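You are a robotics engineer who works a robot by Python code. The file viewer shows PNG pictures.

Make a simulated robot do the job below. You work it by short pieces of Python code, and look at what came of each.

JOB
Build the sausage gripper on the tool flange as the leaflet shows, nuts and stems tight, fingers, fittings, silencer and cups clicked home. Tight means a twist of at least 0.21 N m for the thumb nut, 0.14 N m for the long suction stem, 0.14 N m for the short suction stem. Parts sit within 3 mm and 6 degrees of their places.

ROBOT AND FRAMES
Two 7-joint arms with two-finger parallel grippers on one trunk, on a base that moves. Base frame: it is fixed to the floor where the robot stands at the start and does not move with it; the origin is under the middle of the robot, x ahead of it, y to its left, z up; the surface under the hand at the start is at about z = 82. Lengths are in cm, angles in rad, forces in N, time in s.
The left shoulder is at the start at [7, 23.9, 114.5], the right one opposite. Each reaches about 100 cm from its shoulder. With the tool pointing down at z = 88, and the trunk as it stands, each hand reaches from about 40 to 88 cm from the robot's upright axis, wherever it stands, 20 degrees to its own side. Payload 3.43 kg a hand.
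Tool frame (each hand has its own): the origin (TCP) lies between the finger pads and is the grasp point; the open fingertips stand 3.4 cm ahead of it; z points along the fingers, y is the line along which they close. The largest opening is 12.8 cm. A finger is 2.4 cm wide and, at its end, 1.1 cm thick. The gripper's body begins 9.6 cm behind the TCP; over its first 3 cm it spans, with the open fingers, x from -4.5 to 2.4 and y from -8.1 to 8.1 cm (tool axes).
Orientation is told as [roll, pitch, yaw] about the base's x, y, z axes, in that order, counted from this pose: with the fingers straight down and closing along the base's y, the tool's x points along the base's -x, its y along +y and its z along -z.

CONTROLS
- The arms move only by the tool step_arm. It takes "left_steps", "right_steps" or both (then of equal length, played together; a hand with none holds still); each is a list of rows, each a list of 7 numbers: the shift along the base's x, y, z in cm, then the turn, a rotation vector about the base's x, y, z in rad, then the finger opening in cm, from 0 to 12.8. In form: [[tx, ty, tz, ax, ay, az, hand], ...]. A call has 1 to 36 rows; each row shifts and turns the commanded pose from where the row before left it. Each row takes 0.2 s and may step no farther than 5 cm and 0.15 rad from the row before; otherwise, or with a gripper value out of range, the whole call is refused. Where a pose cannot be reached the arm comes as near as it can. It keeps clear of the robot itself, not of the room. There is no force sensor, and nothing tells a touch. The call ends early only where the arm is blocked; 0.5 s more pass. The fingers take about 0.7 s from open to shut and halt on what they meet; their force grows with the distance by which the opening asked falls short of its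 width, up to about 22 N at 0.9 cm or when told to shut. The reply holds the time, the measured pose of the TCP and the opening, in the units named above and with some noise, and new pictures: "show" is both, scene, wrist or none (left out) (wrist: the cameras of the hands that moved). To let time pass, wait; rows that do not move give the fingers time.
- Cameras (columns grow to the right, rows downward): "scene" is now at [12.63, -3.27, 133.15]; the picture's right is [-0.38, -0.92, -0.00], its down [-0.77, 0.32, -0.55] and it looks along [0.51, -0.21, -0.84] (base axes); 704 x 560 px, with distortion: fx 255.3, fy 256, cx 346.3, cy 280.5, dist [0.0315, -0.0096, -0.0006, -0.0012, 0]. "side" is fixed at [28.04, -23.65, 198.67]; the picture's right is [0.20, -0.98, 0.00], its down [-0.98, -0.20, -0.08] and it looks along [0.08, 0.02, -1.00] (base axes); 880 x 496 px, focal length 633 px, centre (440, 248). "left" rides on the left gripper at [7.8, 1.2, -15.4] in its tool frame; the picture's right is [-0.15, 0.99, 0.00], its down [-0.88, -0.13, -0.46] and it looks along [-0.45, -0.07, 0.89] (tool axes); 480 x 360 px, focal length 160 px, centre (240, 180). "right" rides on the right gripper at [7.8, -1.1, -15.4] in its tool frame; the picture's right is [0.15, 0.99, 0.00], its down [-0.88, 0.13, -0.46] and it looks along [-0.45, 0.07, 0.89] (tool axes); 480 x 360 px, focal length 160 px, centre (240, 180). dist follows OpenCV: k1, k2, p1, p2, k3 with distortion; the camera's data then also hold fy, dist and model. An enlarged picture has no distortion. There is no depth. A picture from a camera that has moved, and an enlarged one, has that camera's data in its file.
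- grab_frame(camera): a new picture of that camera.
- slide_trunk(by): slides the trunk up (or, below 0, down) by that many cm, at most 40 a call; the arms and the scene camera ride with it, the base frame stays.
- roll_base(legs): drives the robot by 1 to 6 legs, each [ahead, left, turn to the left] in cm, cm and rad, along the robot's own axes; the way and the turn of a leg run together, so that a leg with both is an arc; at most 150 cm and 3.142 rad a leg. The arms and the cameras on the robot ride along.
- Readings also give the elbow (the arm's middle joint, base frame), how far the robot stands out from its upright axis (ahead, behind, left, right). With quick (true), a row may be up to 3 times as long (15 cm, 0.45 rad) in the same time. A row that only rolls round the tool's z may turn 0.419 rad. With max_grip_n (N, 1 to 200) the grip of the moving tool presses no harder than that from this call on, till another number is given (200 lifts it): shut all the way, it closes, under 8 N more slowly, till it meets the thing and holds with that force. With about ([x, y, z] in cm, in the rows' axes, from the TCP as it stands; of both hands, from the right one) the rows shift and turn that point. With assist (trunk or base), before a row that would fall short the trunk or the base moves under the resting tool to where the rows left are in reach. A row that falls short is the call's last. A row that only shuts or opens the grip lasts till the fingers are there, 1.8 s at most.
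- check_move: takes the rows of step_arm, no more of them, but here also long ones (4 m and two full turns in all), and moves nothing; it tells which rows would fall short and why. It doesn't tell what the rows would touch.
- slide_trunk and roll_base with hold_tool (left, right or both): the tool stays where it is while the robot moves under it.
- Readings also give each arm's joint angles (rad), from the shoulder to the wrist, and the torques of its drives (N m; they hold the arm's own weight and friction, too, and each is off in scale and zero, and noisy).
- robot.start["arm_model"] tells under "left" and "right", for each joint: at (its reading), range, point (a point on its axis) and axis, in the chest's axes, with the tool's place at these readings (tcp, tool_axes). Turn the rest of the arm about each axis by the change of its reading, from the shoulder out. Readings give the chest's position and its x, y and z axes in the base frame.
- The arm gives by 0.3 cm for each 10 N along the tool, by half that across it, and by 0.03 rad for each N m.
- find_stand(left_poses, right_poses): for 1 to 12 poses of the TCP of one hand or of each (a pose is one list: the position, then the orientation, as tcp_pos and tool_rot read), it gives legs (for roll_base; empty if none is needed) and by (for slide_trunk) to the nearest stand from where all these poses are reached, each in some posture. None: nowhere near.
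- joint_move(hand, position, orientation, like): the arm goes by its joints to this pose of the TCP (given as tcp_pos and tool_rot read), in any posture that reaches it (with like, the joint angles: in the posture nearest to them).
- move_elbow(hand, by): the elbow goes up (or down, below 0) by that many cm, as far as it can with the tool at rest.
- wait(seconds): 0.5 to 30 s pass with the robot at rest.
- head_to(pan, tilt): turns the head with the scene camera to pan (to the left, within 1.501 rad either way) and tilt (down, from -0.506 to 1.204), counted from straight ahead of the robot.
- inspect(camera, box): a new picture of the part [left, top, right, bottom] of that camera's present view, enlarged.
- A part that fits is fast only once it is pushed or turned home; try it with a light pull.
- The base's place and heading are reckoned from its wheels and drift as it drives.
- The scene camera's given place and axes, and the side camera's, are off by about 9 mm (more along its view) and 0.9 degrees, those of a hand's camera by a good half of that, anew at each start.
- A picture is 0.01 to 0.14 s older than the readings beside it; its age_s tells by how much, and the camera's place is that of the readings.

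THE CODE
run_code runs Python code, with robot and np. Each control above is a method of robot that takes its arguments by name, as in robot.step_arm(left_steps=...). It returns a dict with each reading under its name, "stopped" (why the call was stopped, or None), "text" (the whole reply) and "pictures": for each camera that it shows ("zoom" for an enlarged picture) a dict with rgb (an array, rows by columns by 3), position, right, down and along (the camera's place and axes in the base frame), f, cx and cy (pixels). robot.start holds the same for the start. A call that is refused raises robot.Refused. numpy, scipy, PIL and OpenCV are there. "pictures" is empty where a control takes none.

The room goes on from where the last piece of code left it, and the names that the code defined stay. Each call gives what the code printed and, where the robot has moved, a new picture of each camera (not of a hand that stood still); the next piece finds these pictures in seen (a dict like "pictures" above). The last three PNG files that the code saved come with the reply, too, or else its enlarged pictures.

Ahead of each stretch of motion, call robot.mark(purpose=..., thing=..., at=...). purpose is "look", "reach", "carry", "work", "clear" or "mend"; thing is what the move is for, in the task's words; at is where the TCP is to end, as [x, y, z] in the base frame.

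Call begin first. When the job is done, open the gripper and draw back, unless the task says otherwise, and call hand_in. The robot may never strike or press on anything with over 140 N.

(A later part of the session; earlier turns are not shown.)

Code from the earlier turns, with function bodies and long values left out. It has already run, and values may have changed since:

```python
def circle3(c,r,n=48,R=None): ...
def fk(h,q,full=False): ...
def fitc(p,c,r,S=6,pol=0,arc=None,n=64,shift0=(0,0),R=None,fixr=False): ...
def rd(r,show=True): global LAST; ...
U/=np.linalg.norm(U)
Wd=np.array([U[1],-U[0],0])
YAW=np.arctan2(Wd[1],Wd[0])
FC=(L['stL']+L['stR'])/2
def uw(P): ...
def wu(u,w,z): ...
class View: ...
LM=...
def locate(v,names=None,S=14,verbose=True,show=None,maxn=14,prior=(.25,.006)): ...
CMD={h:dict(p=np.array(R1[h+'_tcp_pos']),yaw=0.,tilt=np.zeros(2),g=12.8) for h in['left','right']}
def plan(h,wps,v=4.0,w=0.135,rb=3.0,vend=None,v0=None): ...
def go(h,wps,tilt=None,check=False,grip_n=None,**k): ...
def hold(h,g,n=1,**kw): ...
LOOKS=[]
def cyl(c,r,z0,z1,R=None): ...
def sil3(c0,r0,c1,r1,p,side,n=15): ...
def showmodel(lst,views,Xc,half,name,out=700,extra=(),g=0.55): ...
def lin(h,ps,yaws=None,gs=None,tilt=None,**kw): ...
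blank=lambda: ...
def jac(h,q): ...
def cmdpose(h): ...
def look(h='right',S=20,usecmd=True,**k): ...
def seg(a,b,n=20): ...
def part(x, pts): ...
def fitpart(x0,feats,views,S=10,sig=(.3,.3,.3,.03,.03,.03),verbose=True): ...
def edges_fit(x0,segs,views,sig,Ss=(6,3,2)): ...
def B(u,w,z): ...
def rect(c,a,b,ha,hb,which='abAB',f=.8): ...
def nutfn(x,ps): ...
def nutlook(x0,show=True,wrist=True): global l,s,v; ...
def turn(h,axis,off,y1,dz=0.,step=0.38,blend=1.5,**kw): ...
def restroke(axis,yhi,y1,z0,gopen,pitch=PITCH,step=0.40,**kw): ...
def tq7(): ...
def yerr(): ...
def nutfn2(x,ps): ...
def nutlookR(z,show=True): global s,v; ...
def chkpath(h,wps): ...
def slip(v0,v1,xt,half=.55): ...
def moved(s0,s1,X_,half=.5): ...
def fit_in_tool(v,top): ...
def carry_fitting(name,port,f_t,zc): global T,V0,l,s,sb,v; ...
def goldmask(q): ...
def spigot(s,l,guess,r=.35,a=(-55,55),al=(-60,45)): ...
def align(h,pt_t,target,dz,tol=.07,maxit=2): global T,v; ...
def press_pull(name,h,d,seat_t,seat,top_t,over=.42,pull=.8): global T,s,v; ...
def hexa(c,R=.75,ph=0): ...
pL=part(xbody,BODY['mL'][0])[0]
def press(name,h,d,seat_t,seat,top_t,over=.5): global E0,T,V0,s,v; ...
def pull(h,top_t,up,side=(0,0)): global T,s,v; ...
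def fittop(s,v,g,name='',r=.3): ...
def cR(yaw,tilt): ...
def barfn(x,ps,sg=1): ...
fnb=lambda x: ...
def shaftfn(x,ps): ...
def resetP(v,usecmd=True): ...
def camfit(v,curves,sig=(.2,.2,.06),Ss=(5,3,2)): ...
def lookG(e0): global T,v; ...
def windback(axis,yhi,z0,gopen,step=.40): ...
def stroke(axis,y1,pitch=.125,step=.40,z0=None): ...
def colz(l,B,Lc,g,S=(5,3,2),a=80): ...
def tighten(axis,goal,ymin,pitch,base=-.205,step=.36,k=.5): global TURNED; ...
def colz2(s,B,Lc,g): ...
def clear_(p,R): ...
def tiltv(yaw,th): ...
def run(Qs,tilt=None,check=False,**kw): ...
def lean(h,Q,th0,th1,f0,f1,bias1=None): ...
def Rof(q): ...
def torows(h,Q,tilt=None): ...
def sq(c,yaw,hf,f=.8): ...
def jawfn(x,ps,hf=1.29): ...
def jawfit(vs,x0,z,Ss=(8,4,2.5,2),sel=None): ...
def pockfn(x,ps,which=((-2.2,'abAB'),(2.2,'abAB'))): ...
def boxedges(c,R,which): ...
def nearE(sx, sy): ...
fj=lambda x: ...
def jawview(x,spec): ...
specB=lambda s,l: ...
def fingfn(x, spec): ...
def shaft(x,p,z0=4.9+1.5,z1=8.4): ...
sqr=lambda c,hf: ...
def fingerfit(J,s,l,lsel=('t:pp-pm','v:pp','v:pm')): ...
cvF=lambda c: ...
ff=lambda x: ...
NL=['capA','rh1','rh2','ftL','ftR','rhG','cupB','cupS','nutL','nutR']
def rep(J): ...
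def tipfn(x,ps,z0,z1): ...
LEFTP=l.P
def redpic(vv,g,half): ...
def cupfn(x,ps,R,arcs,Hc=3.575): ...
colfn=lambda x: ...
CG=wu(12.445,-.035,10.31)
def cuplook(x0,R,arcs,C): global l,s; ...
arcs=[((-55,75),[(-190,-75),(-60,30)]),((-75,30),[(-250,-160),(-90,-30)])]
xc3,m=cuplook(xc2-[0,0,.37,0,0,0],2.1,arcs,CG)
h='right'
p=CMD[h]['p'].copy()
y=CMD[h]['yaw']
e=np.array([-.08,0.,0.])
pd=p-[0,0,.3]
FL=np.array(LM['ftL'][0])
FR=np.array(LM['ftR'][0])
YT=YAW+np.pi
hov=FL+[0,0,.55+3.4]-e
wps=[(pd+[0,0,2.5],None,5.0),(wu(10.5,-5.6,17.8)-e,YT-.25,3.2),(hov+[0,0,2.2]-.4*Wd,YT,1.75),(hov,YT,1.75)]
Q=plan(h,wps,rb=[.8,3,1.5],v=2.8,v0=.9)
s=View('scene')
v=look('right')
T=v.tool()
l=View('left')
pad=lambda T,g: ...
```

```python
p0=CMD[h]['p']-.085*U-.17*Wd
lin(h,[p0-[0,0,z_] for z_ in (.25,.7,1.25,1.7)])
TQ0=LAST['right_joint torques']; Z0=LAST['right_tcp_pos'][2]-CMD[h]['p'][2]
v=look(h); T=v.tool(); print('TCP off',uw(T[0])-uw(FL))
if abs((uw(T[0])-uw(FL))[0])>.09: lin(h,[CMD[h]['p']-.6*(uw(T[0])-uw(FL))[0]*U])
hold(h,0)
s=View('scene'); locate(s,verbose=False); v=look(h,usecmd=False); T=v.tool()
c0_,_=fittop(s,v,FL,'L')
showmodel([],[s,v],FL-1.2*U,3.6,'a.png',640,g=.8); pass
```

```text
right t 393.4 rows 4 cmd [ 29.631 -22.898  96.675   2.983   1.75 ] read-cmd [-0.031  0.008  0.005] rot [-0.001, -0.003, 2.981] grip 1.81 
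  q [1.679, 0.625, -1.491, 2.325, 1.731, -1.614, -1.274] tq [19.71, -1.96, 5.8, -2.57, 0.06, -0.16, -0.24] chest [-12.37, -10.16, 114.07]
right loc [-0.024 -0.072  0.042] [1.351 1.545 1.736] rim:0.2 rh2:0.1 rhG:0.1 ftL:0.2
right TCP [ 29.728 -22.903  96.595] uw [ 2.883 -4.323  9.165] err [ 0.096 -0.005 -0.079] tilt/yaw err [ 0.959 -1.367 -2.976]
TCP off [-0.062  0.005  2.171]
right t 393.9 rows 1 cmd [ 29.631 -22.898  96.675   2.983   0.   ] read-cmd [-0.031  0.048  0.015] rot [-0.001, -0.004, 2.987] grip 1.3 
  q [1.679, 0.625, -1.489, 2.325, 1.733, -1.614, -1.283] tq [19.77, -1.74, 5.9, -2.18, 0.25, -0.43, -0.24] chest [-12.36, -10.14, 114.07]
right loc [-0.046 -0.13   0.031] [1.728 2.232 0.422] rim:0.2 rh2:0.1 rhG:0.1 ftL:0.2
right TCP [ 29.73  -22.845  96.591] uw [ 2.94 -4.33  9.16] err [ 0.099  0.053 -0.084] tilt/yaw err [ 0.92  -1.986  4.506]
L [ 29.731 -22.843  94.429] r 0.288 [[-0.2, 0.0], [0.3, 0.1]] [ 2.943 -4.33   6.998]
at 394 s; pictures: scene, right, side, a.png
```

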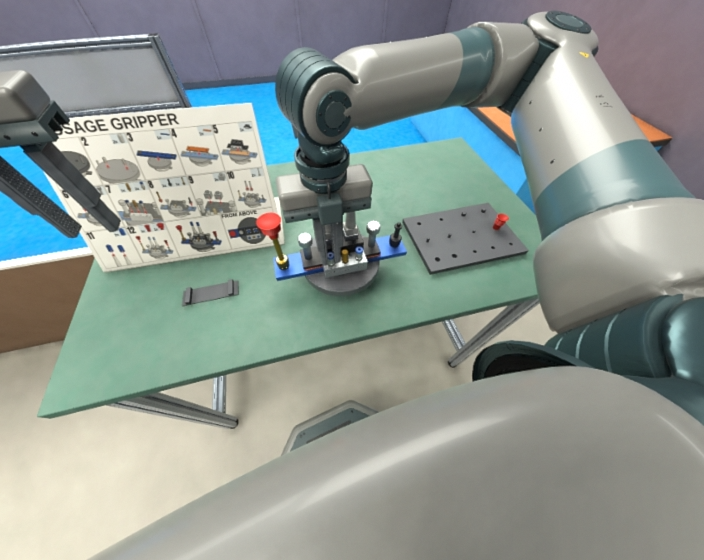

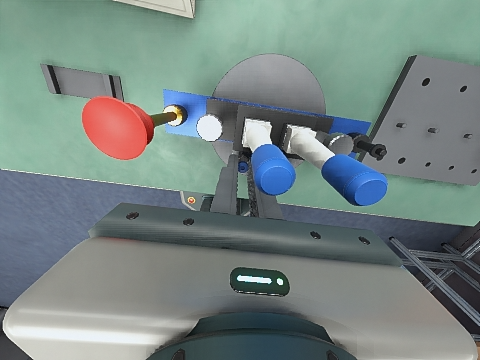

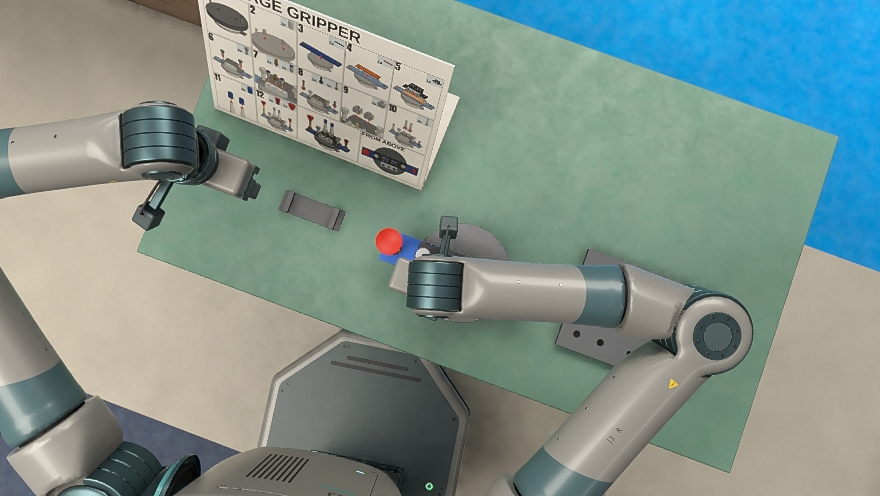

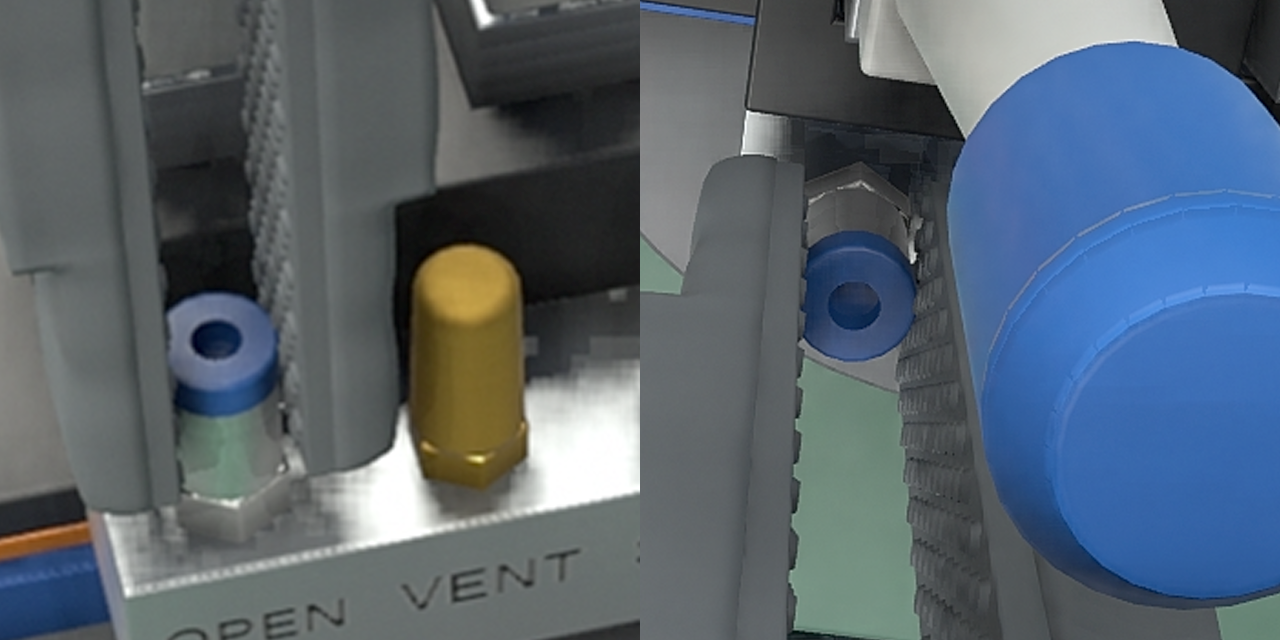

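```python
def testpull(name,F,up,key):
    global s,v,T
    S1=s; S1.around(F,1.5); p=CMD[h]['p'].copy(); q0=np.array(LAST['right_joint torques']); T0=T; V1=v; V1.around(F,1.3); ft=(F-T[0])@T[1]
    robot.mark(purpose='work',thing=name+': light test pull',at=[float(a) for a in p+[0,0,up]])
    lin(h,[p+[0,0,up*.55],p+[0,0,up]] if up>.2 else [p+[0,0,up]])
    nm=[k for k in LM if k!=key]
    s=View('scene'); locate(s,names=nm,verbose=False); v=look(h,usecmd=False,names=nm); T=v.tool()
    print('torque change',np.array(LAST['right_joint torques'])-q0,'TCP moved',T[0]-T0[0],'fitting in head view',moved(S1,s,F,.5),'slip',slip(V1,v,ft))
testpull('left hose fitting',FL,.3,'ftL'); blank()
```

```text
right t 394.5 rows 2 cmd [ 29.631 -22.898  96.975   2.983   0.   ] read-cmd [ 0.139  0.058 -0.225] rot [-0.002, -0.005, 2.989] grip 1.3 
  q [1.681, 0.627, -1.485, 2.321, 1.738, -1.616, -1.288] tq [20.89, -0.63, 6.02, -3.03, 0.13, -0.53, -0.28] chest [-12.38, -10.15, 114.07]
right loc [ 0.001  0.055 -0.029] [1.51  2.779 0.822] rim:0.0 rh2:0.1 rhG:0.1
right TCP [ 29.758 -22.891  96.79 ] uw [ 2.9   -4.295  9.359] err [ 0.126  0.007 -0.185] tilt/yaw err [ 0.613 -3.11   6.396]
torque change [ 1.12  1.11  0.12 -0.85 -0.12 -0.1  -0.04] TCP moved [ 0.028 -0.045  0.199] fitting in head view (array([ 0.03, -0.16]), 0.994) slip (array([0., 0.]), 0.9960401058197021)
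at 395 s; pictures: scene, side
```

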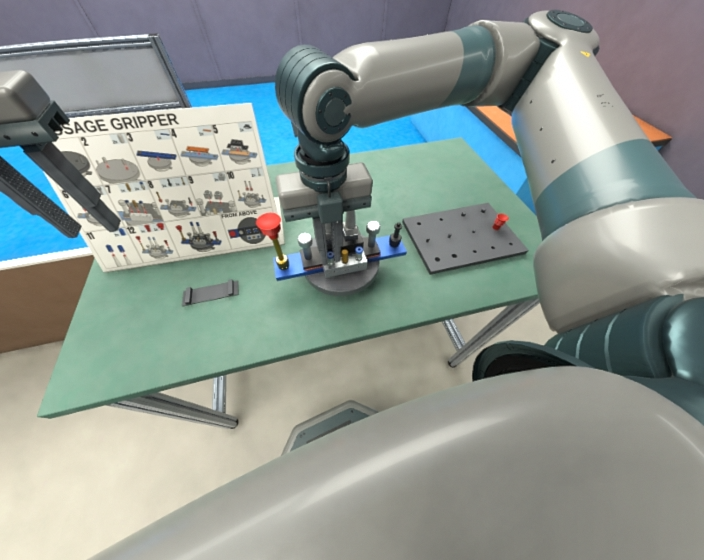

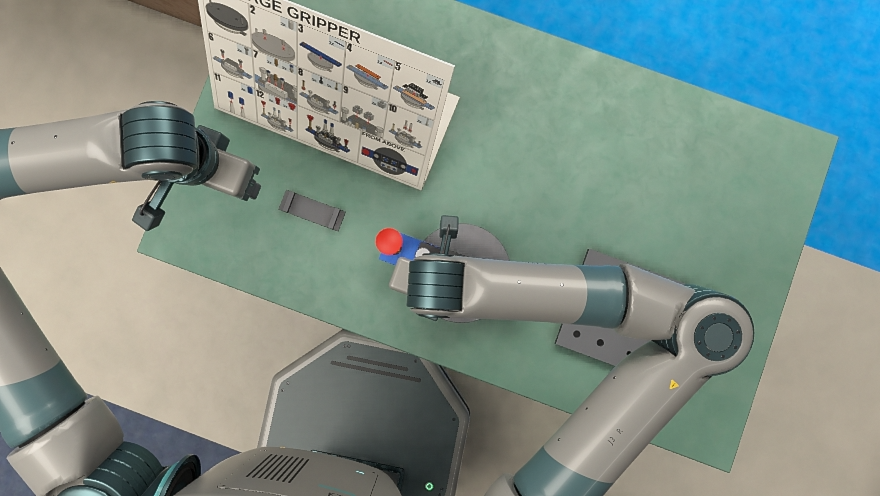

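```python
LM.pop('ftL'); NL.remove('ftL')
c1_,_=fittop(s,v,FL+[0,0,.2],'L'); top_t=(c1_-T[0])@T[1]; print('top in tool',top_t)
p=CMD[h]['p'].copy(); V0=v
robot.mark(purpose='mend',thing='left hose fitting: lift it clear of the port',at=[float(a) for a in p+[0,0,3.6]])
lin(h,[p+[0,0,z_] for z_ in (.4,1.0,1.8,2.7,3.4,3.7)])
s=View('scene'); locate(s,verbose=False); v=look(h); T=v.tool()
g=T[0]+T[1]@top_t; c1_,_=fittop(s,v,g,'L'); print('top in tool',(c1_-T[0])@T[1])
showmodel([],[s,v],pL+[0,0,3],4.5,'a.png',800,g=.7); pass
```

```text
L [ 29.755 -22.89   94.629] r 0.288 [[-0.3, 0.1], [0.5, 0.1]] [ 2.9   -4.298  7.198]
top in tool [ 0.004 -0.001  2.161]
right t 396.3 rows 6 cmd [ 29.631 -22.898 100.675   2.983   0.   ] read-cmd [-0.051  0.158 -0.165] rot [0.0, -0.003, 2.989] grip 1.3 
  q [1.744, 0.618, -1.436, 2.297, 1.831, -1.649, -1.292] tq [20.65, -1.41, 6.05, -2.93, 0.16, -0.2, -0.19] chest [-12.37, -10.17, 114.07]
right loc [-0.168 -0.076  0.07 ] [-0.257  0.98   0.574] rim:0.1 rh1:0.1 rh2:0.1 rhG:0.1 ftR:0.2
right TCP [ 29.696 -22.747 100.581] uw [ 3.031 -4.379 13.15 ] err [ 0.064  0.151 -0.094] tilt/yaw err [ 1.159 -3.099  5.81 ]
L [ 29.686 -22.746  98.396] r 0.290 [[-0.1, 0.0], [0.2, 0.0]] [ 3.032 -4.389 10.965]
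top in tool [-0.003 -0.003  2.185]
at 396 s; pictures: scene, right, side, a.png
```

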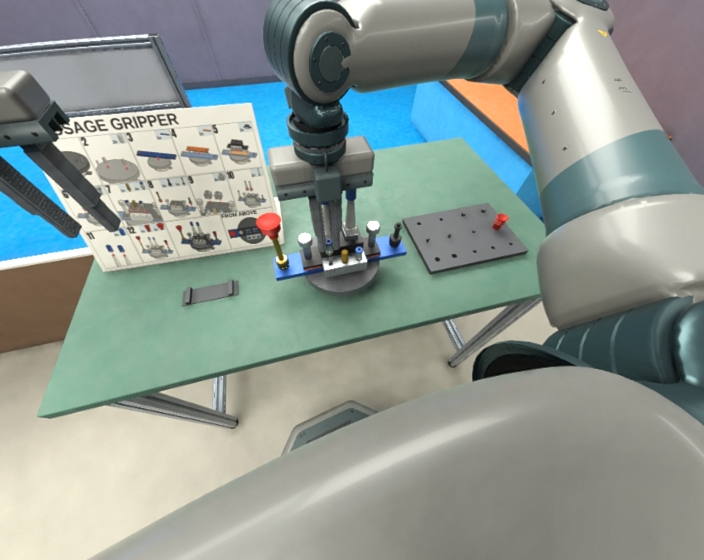

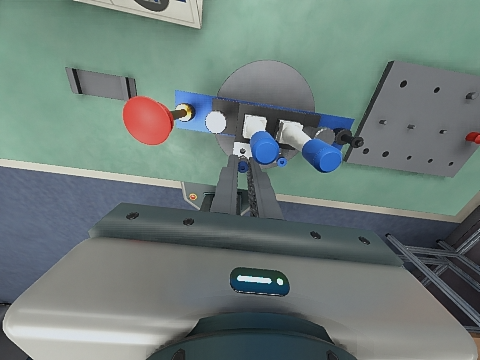

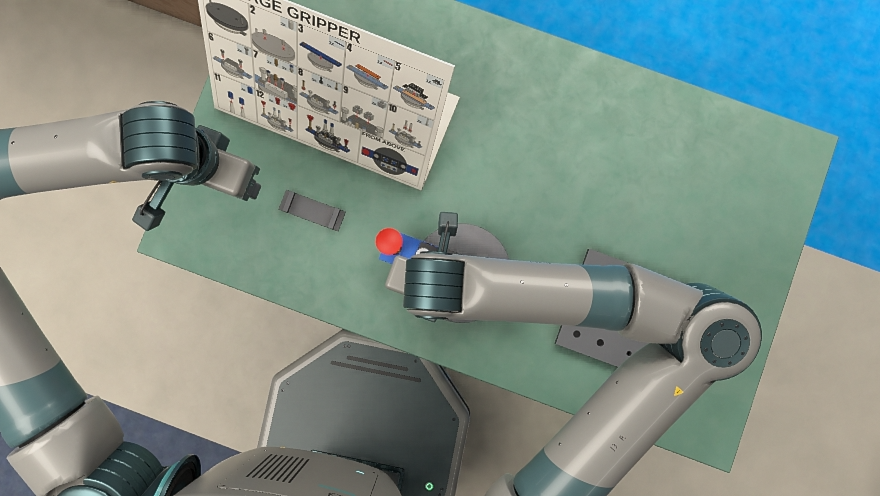

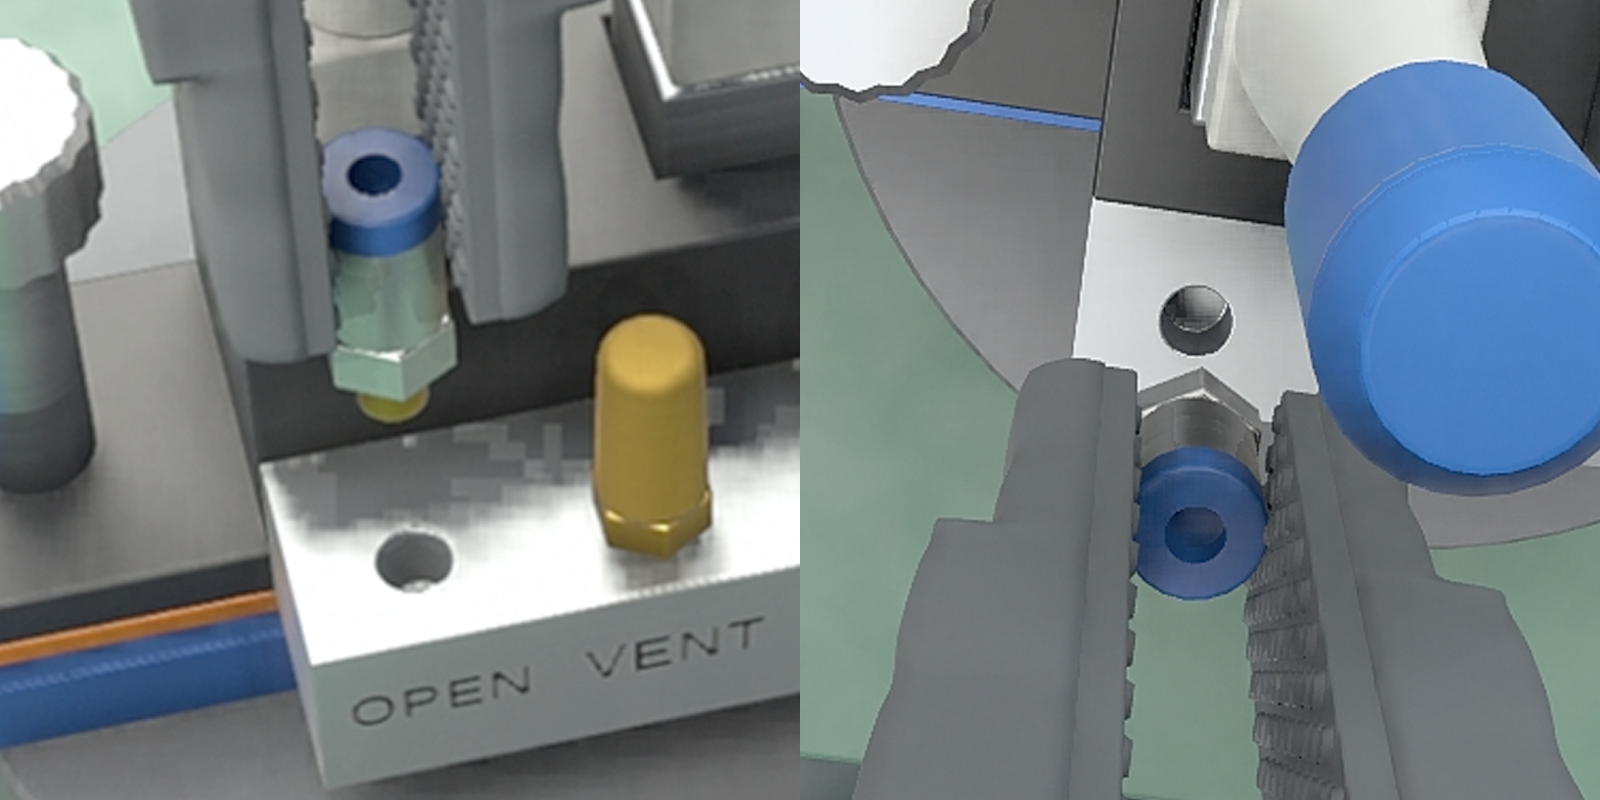

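```python
p=CMD[h]['p']+.03*U; top_t=np.array([0.,-.002,2.17]); V0=v
robot.mark(purpose='mend',thing='left hose fitting: back into the OPEN port',at=[float(a) for a in p-[0,0,4.0]])
lin(h,[p-[0,0,z_] for z_ in (.5,1.3,2.1,2.6,2.8)])
s=View('scene'); locate(s,verbose=False); v=look(h); T=v.tool()
g=T[0]+T[1]@top_t; c1_,_=fittop(s,v,g,'L'); print('top off',uw(c1_)-uw(FL))
tip=c1_+T[1]@np.array([0,0,3.64]); print('tip off',uw(tip)-uw(pL))
showmodel([],[s,v],pL+[0,0,1.2],2.5,'a.png',700,extra=[circle3(tip,.35),circle3(pL,.42)],g=.7); pass
```

```text
right t 397.6 rows 5 cmd [ 29.636 -22.868  97.875   2.983   0.   ] read-cmd [-0.026 -0.132  0.155] rot [0.0, -0.003, 2.989] grip 1.3 
  q [1.698, 0.625, -1.48, 2.321, 1.758, -1.62, -1.286] tq [19.61, -1.15, 5.71, -2.55, 0.02, -0.12, -0.28] chest [-12.17, -10.29, 114.52]
right loc [-0.007  0.065 -0.082] [1.08  2.014 1.292] rim:0.0 rh1:0.1 rh2:0.1 rhG:0.1
right TCP [ 29.662 -22.898  97.97 ] uw [ 2.877 -4.388 10.539] err [ 0.026 -0.03   0.095] tilt/yaw err [ 2.209 -1.603  5.635]
L [ 29.679 -22.906  95.845] r 0.289 [[-0.4, 0.1], [0.6, 0.1]] [ 2.872 -4.371  8.414]
top off [-0.073 -0.043  1.42 ]
tip off [-0.082 -0.049  0.608]
at 398 s; pictures: scene, right, side, a.png
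```

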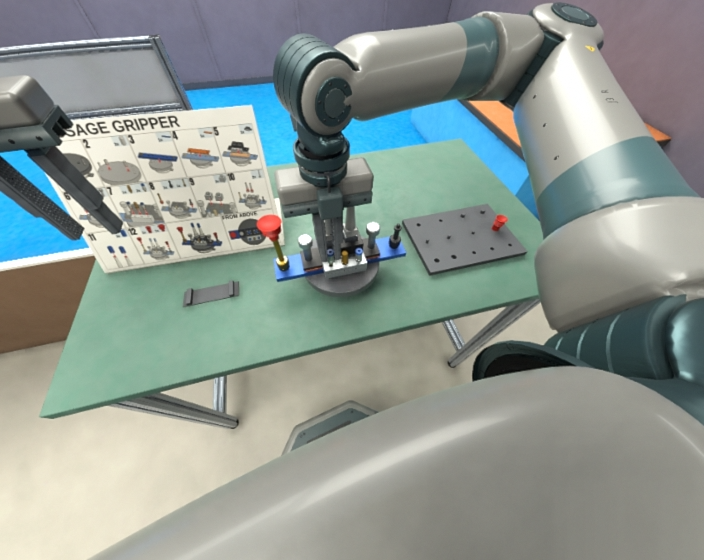

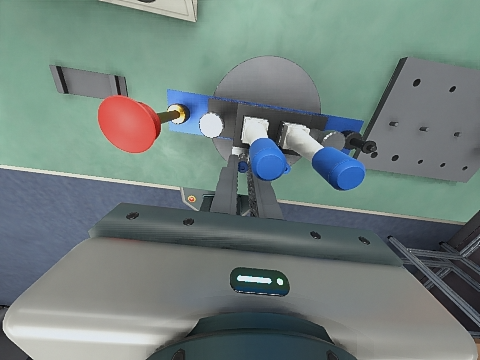

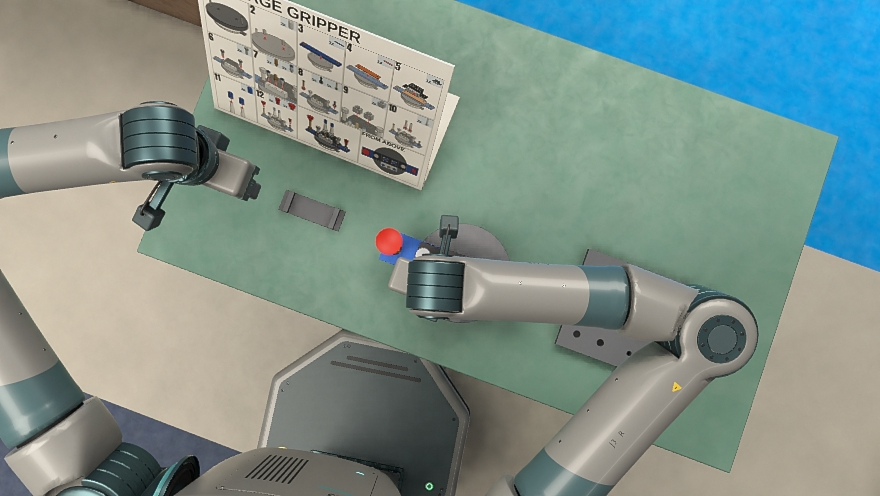

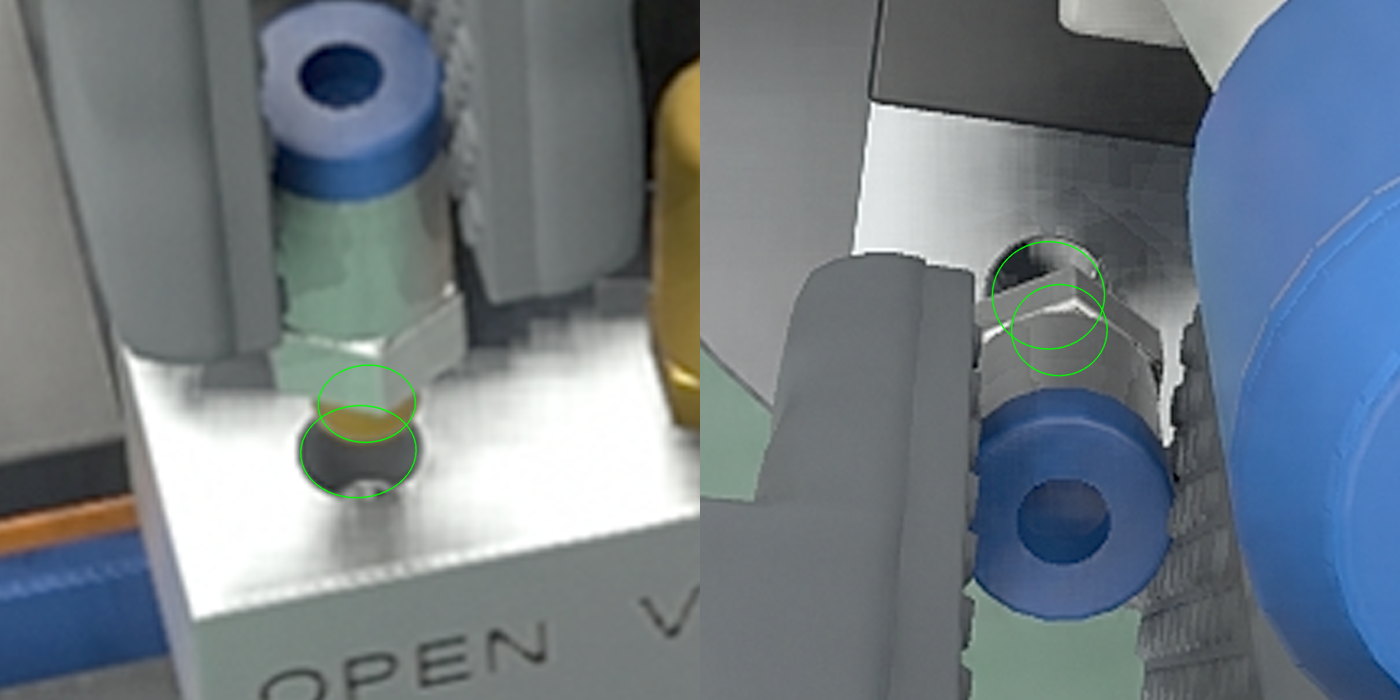

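```python
p=CMD[h]['p']+.055*U+.03*Wd
def flook(F):
    global s,v,T
    s=View('scene'); locate(s,verbose=False); v=look(h,usecmd=False,verbose=False); T=v.tool()
    c_,_=fittop(s,v,T[0]+T[1]@top_t,'top'); print('   top off',uw(c_)-uw(F),'in tool',(c_-T[0])@T[1]); return c_
lin(h,[p-[0,0,z_] for z_ in (.3,.6,.95,1.25,1.47)]); flook(FL)
lin(h,[p-[0,0,z_] for z_ in (1.75,2.0,2.17)]); flook(FL)
showmodel([],[s,v],pL+[0,0,1.2],2.5,'a.png',700,g=.7); pass
```

```text
right t 398.9 rows 5 cmd [ 29.674 -22.819  96.405   2.983   0.   ] read-cmd [-0.094 -0.071  0.155] rot [0.002, -0.002, 2.991] grip 1.3 
  q [1.672, 0.621, -1.497, 2.325, 1.723, -1.613, -1.281] tq [18.06, -2.34, 4.38, -2.79, -0.34, 0.08, -0.28] chest [-12.21, -10.29, 114.53]
right TCP [ 29.725 -22.816  96.6  ] uw [ 2.969 -4.339  9.17 ] err [0.051 0.003 0.196] tilt/yaw err [3.726 0.089 5.448]
top [ 29.752 -22.826  94.489] r 0.289 [[-0.3, 0.1], [0.5, 0.1]] [ 2.963 -4.311  7.058]
   top off [0.018 0.017 0.064] in tool [ 0.028 -0.002  2.111]
right t 399.9 rows 3 cmd [ 29.674 -22.819  95.705   2.983   0.   ] read-cmd [-0.094 -0.091  0.575] rot [0.004, 0.0, 2.988] grip 1.35 
  q [1.667, 0.618, -1.501, 2.325, 1.712, -1.613, -1.279] tq [13.77, -3.99, 1.6, -1.69, -0.32, 1.21, -0.2] chest [-12.43, -10.24, 114.56]
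right TCP [ 29.721 -22.818  96.352] uw [ 2.966 -4.344  8.922] err [0.046 0.001 0.648] tilt/yaw err [5.762 1.971 5.023]
top [ 29.733 -22.835  94.422] r 0.291 [[-0.3, 0.1], [0.5, 0.1]] [ 2.951 -4.328  6.991]
   top off [ 0.006 -0.    -0.003] in tool [0.011 0.003 1.93 ]
at 400 s; pictures: scene, right, side, a.png
```

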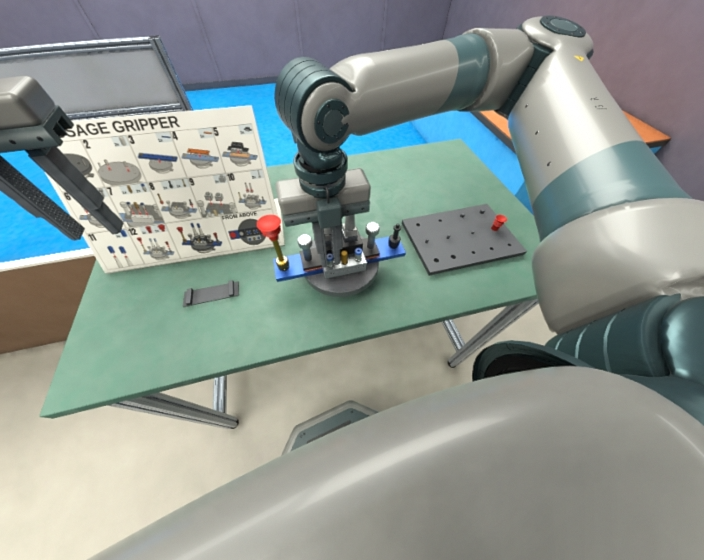

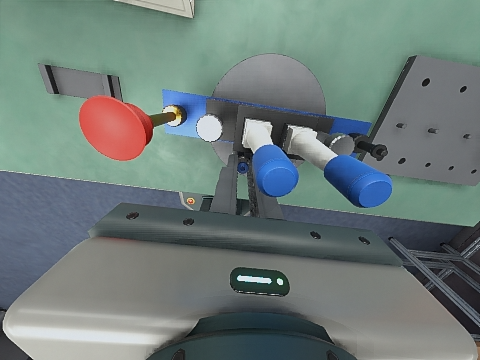

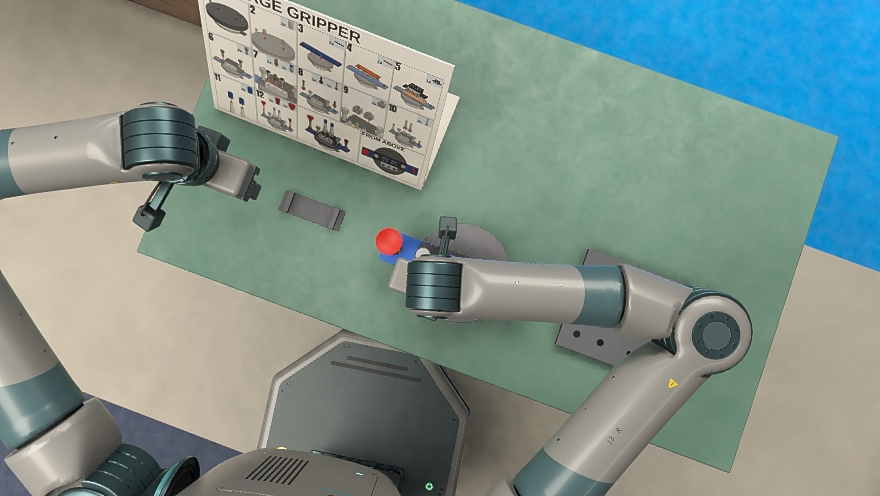

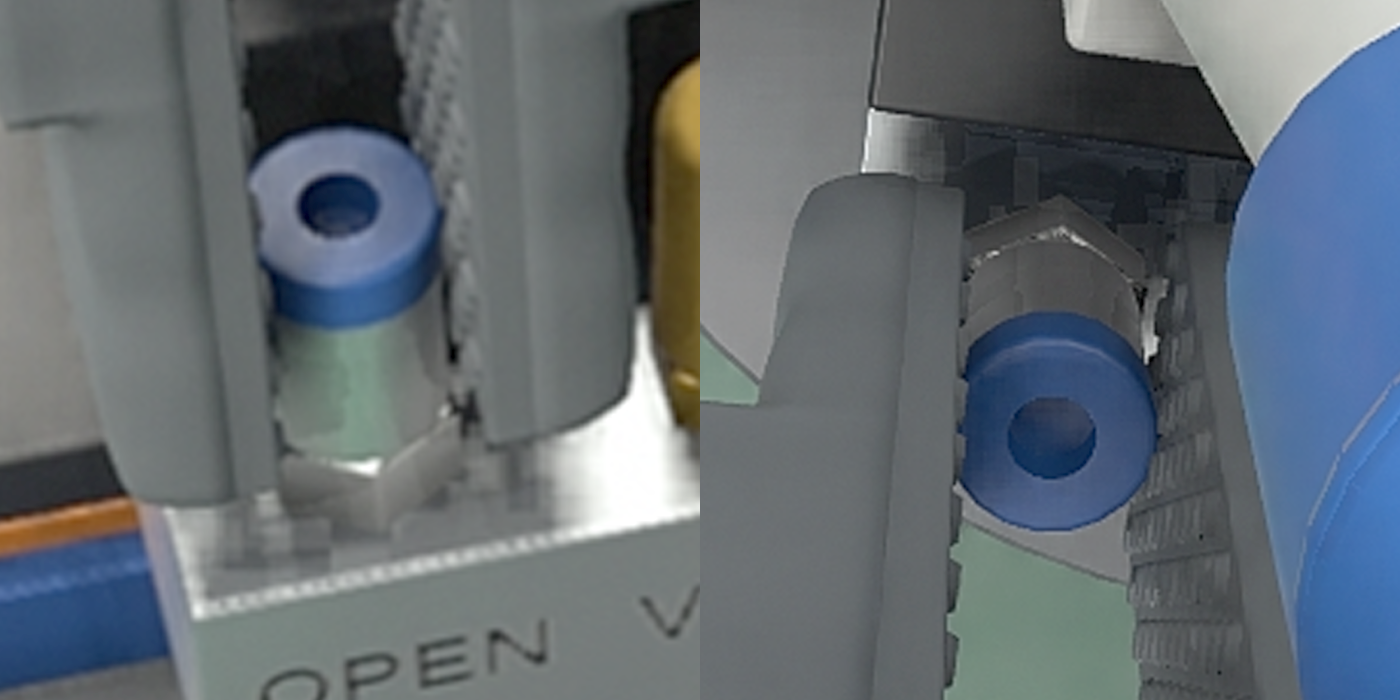

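```python
top_t=np.array([.011,.003,1.93]); p=CMD[h]['p'].copy(); S1=s; S1.around(FL,1.5)
robot.mark(purpose='work',thing='left hose fitting: light test pull',at=[float(a) for a in p+[0,0,.85]])
lin(h,[p+[0,0,.45]-.015*U,p+[0,0,.72]-.02*U,p+[0,0,.85]-.02*U]); flook(FL); print(moved(S1,s,FL,.5)); blank()
```

```text
right t 400.8 rows 3 cmd [ 29.671 -22.838  96.555   2.983   0.   ] read-cmd [-0.081 -0.082 -0.285] rot [0.003, -0.004, 2.991] grip 1.28 
  q [1.669, 0.621, -1.497, 2.327, 1.717, -1.613, -1.279] tq [22.57, -1.11, 8.74, -2.89, -0.21, 0.13, -0.22] chest [-12.26, -10.2, 114.56]
right TCP [ 29.731 -22.825  96.286] uw [ 2.96  -4.332  8.855] err [ 0.06   0.013 -0.269] tilt/yaw err [ 5.01  -2.326  5.866]
top [ 29.736 -22.838  94.427] r 0.289 [[-0.3, 0.1], [0.5, 0.1]] [ 2.948 -4.325  6.997]
   top off [0.003 0.003 0.003] in tool [0.011 0.003 1.858]
(array([ 0.  , -0.01]), 0.989)
at 401 s; pictures: scene, side
```

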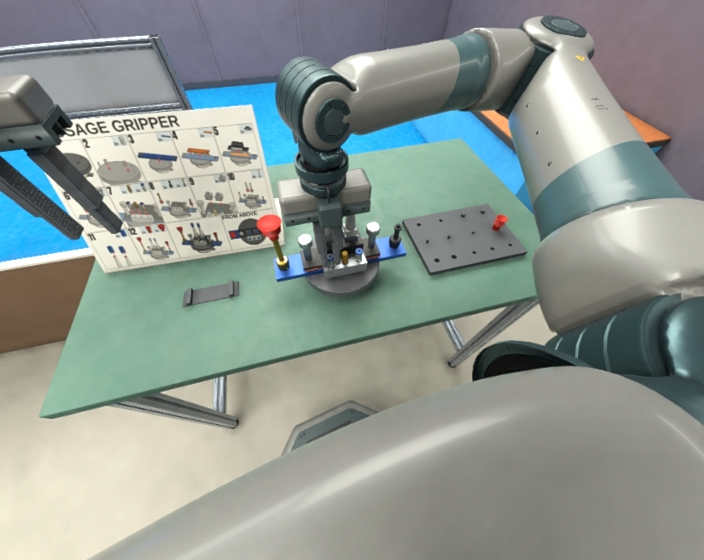

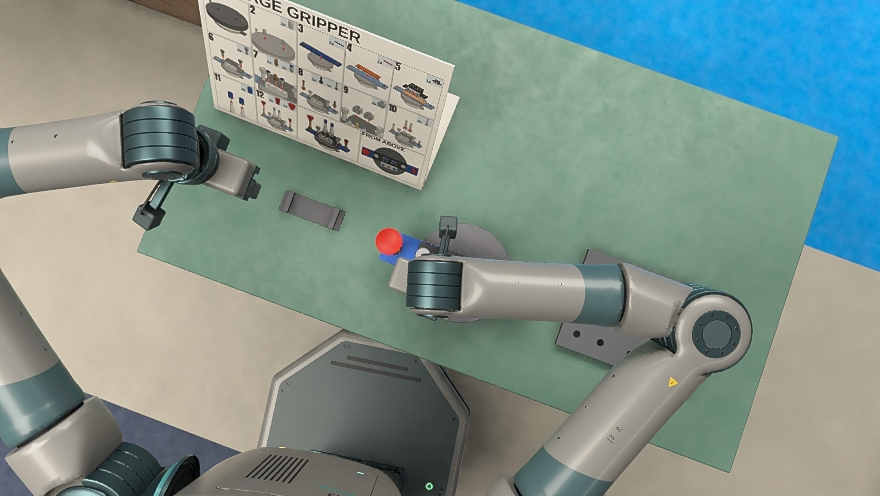

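```python
p=CMD[h]['p'].copy(); y=CMD[h]['yaw']; pd=p-[0,0,.33]
robot.mark(purpose='clear',thing='left hose fitting',at=[float(a) for a in pd+[0,0,2.5]])
run({h:np.array([np.r_[p,y,0],np.r_[pd,y,0],np.r_[pd,y,1.75]])})
hov=FR+[0,0,.5+3.4]-np.array([.06,0,.05])
wps=[(pd+[0,0,2.2],None,None),(pd+[0,0,3.1]-1*U,None,None),(hov+[0,0,1.1]+.6*U,None,None),(hov,None,None)]
robot.mark(purpose='reach',thing='right hose fitting, for its test pull',at=[float(a) for a in hov])
go(h,wps,rb=[.3,.8,.8],v=1.8,v0=.7,vend=.4)
s=View('scene'); locate(s); v=look('right'); T=v.tool()
print('TCP off',uw(T[0])-uw(FR))
s.around(FL,1); f=fitc(s.p,FL,.288,S=5,pol=1); print('left fitting top in head view: px',f['sh'],'-> cm',f['sh']/s.f*np.linalg.norm(FL-s.P[0]))
showmodel([],[s,v],FR+2.9*U,4.6,'a.png',800,extra=pad(T,1.9),g=.8); pass
```

```text
right t 401.7 rows 2 cmd [ 29.671 -22.838  96.225   2.983   1.75 ] read-cmd [0.009 0.008 0.025] rot [0.002, -0.006, 2.988] grip 1.8 
  q [1.665, 0.623, -1.497, 2.327, 1.716, -1.613, -1.281] tq [19.9, -1.1, 5.75, -2.14, 0.1, -0.19, -0.22] chest [-12.3, -10.17, 114.59]
right t 403.8 rows 8 cmd [ 28.764 -28.576  98.275   2.983   1.75 ] read-cmd [ 0.156  0.106 -0.015] rot [0.002, -0.006, 2.988] grip 1.8 
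  q [1.686, 0.78, -1.45, 2.379, 1.775, -1.651, -1.379] tq [18.2, -1.62, 5.25, -2.36, 0.0, -0.26, -0.28] chest [-12.31, -10.2, 114.59]
scene loc [-0.032 -0.001  0.021] [ 0.048  0.352 -0.498] cupS:0.8 rh1:0.1 rh2:0.1 nutL:0.1 rhG:0.1 ftR:0.2
right loc [-0.095 -0.098 -0.037] [ 1.227  0.072 -0.549] rim:0.0 rh1:0.1 rh2:0.1 rhG:0.1
right TCP [ 28.919 -28.484  98.254] uw [-2.756 -4.241 10.823] err [ 0.155  0.092 -0.021] tilt/yaw err [ 1.645 -4.809  5.398]
TCP off [0.106 0.079 3.829]
left fitting top in head view: px [ 0.286 -0.114] -> cm [ 0.009 -0.004]
at 404 s; pictures: scene, right, side, a.png
```

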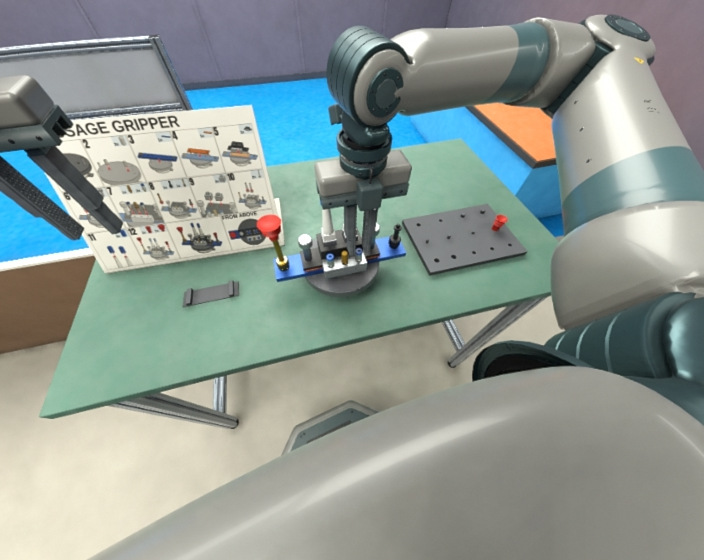

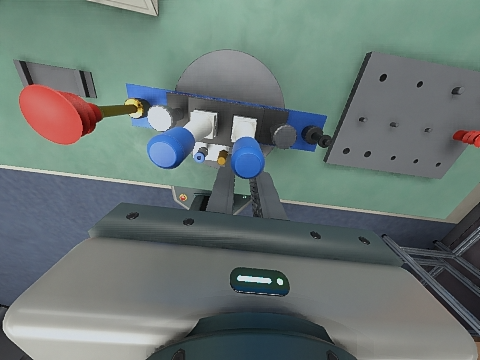

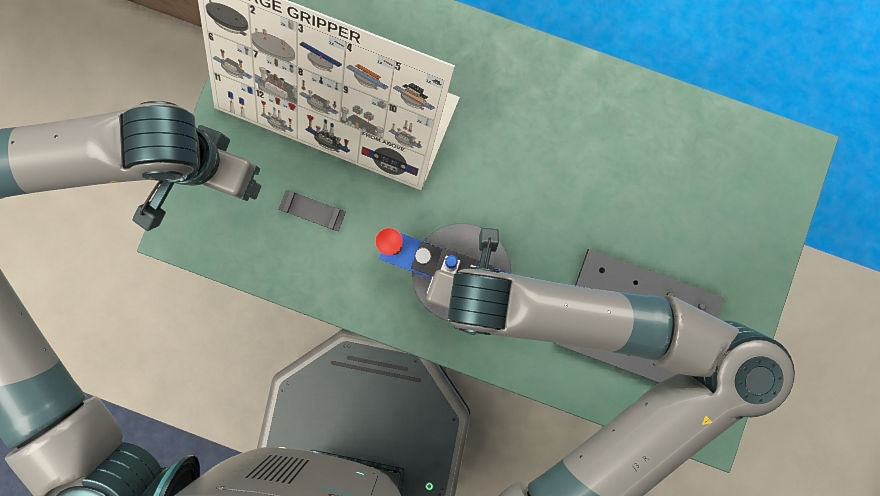

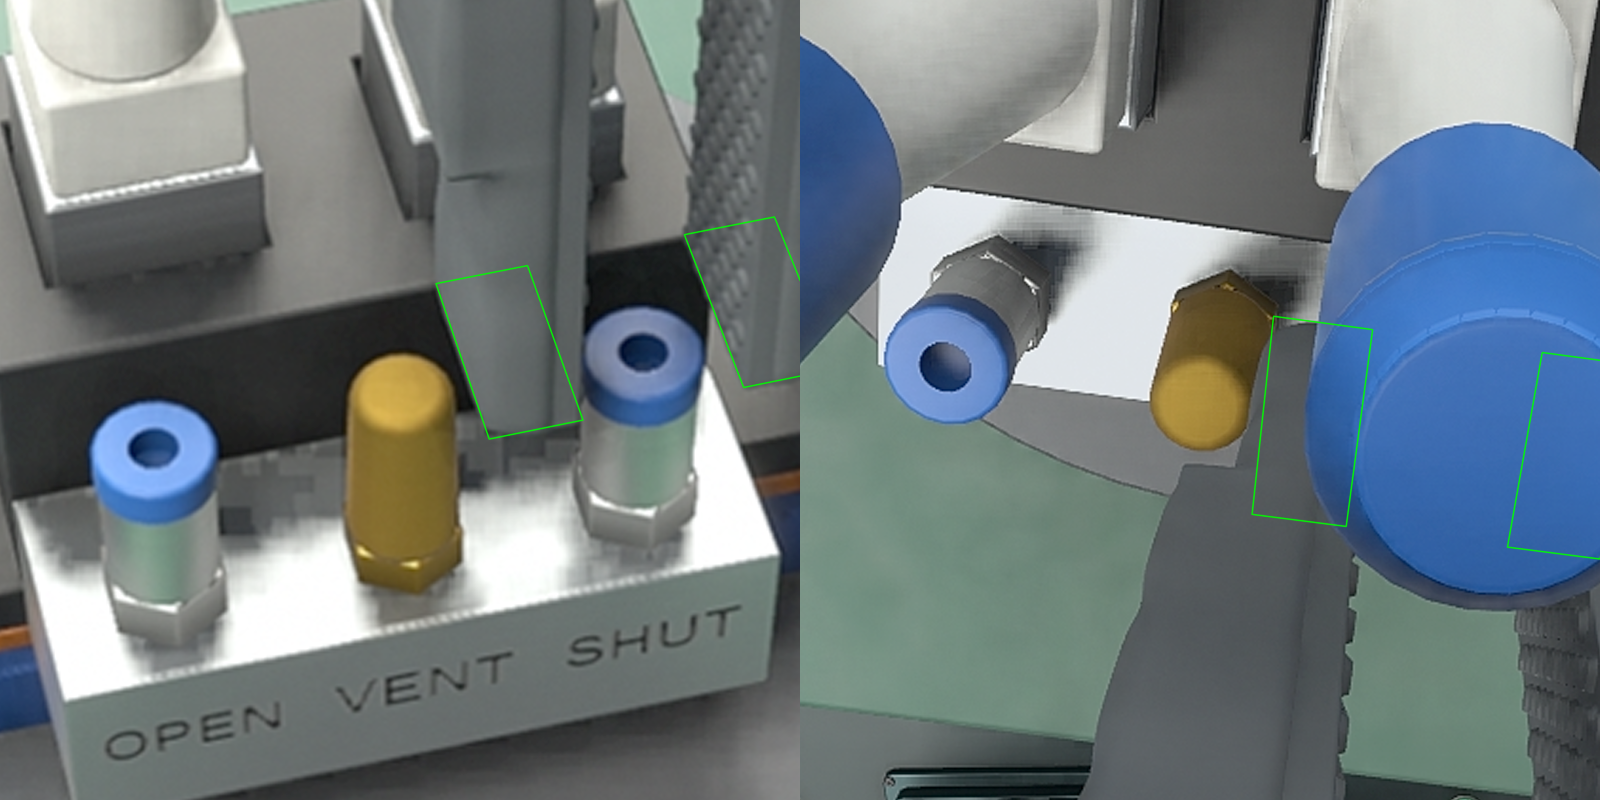

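```python
LM['ftL']=(FL,.285,1,.7); LM.pop('ftR'); NL.remove('ftR'); NL.append('ftL')
p0=CMD[h]['p']-.06*U-.04*Wd
lin(h,[p0-[0,0,z_] for z_ in (.2,.65,1.25,1.75)])
v=look(h); T=v.tool(); o=uw(T[0])-uw(FR); print('TCP off',o)
if abs(o[0])>.08: lin(h,[CMD[h]['p']-.55*o[0]*U])
hold(h,0)
s=View('scene'); locate(s,verbose=False); v=look(h,usecmd=False); T=v.tool()
S1=s; S1.around(FR,1.5); p=CMD[h]['p'].copy(); q0=np.array(LAST['right_joint torques']); T0=T
robot.mark(purpose='work',thing='right hose fitting: light test pull',at=[float(a) for a in p+[0,0,.3]])
lin(h,[p+[0,0,.17],p+[0,0,.3]])
s=View('scene'); locate(s,verbose=False); v=look(h,usecmd=False); T=v.tool()
print('torque change',np.array(LAST['right_joint torques'])-q0,'TCP moved',T[0]-T0[0],'fitting in head view',moved(S1,s,FR,.5))
showmodel([],[S1,s],FR-[0,0,1],2.6,'a.png',640,g=.8); pass
```

```text
right t 405.1 rows 4 cmd [ 28.715 -28.629  96.525   2.983   1.75 ] read-cmd [ 0.075  0.149 -0.075] rot [0.002, -0.006, 2.988] grip 1.8 
  q [1.676, 0.784, -1.487, 2.391, 1.738, -1.625, -1.377] tq [19.11, -1.29, 5.39, -2.22, 0.15, -0.12, -0.27] chest [-12.2, -10.33, 114.23]
right loc [-0.105 -0.058  0.009] [1.947 1.489 0.361] rim:0.2 rh1:0.0 rh2:0.0 rhG:0.1 ftL:0.2
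right TCP [ 28.825 -28.552  96.476] uw [-2.838 -4.323  9.045] err [ 0.11   0.077 -0.049] tilt/yaw err [ 3.207 -3.866  5.229]
TCP off [ 0.024 -0.003  2.051]
right t 405.6 rows 1 cmd [ 28.715 -28.629  96.525   2.983   0.   ] read-cmd [ 0.065  0.119 -0.085] rot [0.002, -0.004, 2.989] grip 1.28 
  q [1.676, 0.785, -1.487, 2.391, 1.738, -1.625, -1.379] tq [17.63, -1.25, 4.88, -2.01, 0.27, -0.39, -0.25] chest [-12.21, -10.32, 114.23]
right loc [ 0.035 -0.003  0.002] [0.197 0.965 0.779] rim:0.2 rh1:0.0 rh2:0.0 rhG:0.0 ftL:0.2
right TCP [ 28.784 -28.563  96.435] uw [-2.855 -4.362  9.005] err [ 0.069  0.067 -0.089] tilt/yaw err [ 3.175 -3.638  5.621]
right t 406.5 rows 2 cmd [ 28.715 -28.629  96.825   2.983   0.   ] read-cmd [ 0.125 -0.081 -0.045] rot [0.0, -0.009, 2.99] grip 1.28 
  q [1.677, 0.789, -1.482, 2.388, 1.747, -1.625, -1.386] tq [19.52, -0.73, 5.81, -3.14, -0.09, -0.74, -0.26] chest [-12.21, -10.3, 114.22]
right loc [-0.081 -0.008  0.091] [2.09  0.663 1.417] rim:0.2 rh1:0.1 rh2:0.0 rhG:0.1 ftL:0.2
right TCP [ 28.84  -28.641  96.68 ] uw [-2.923 -4.295  9.25 ] err [ 0.124 -0.012 -0.144] tilt/yaw err [ 0.941 -6.763  5.908]
torque change [ 1.89  0.52  0.93 -1.13 -0.36 -0.35 -0.01] TCP moved [ 0.056 -0.078  0.245] fitting in head view (array([ 0.04, -0.18]), 0.993)
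at 407 s; pictures: scene, right, side, a.png
```

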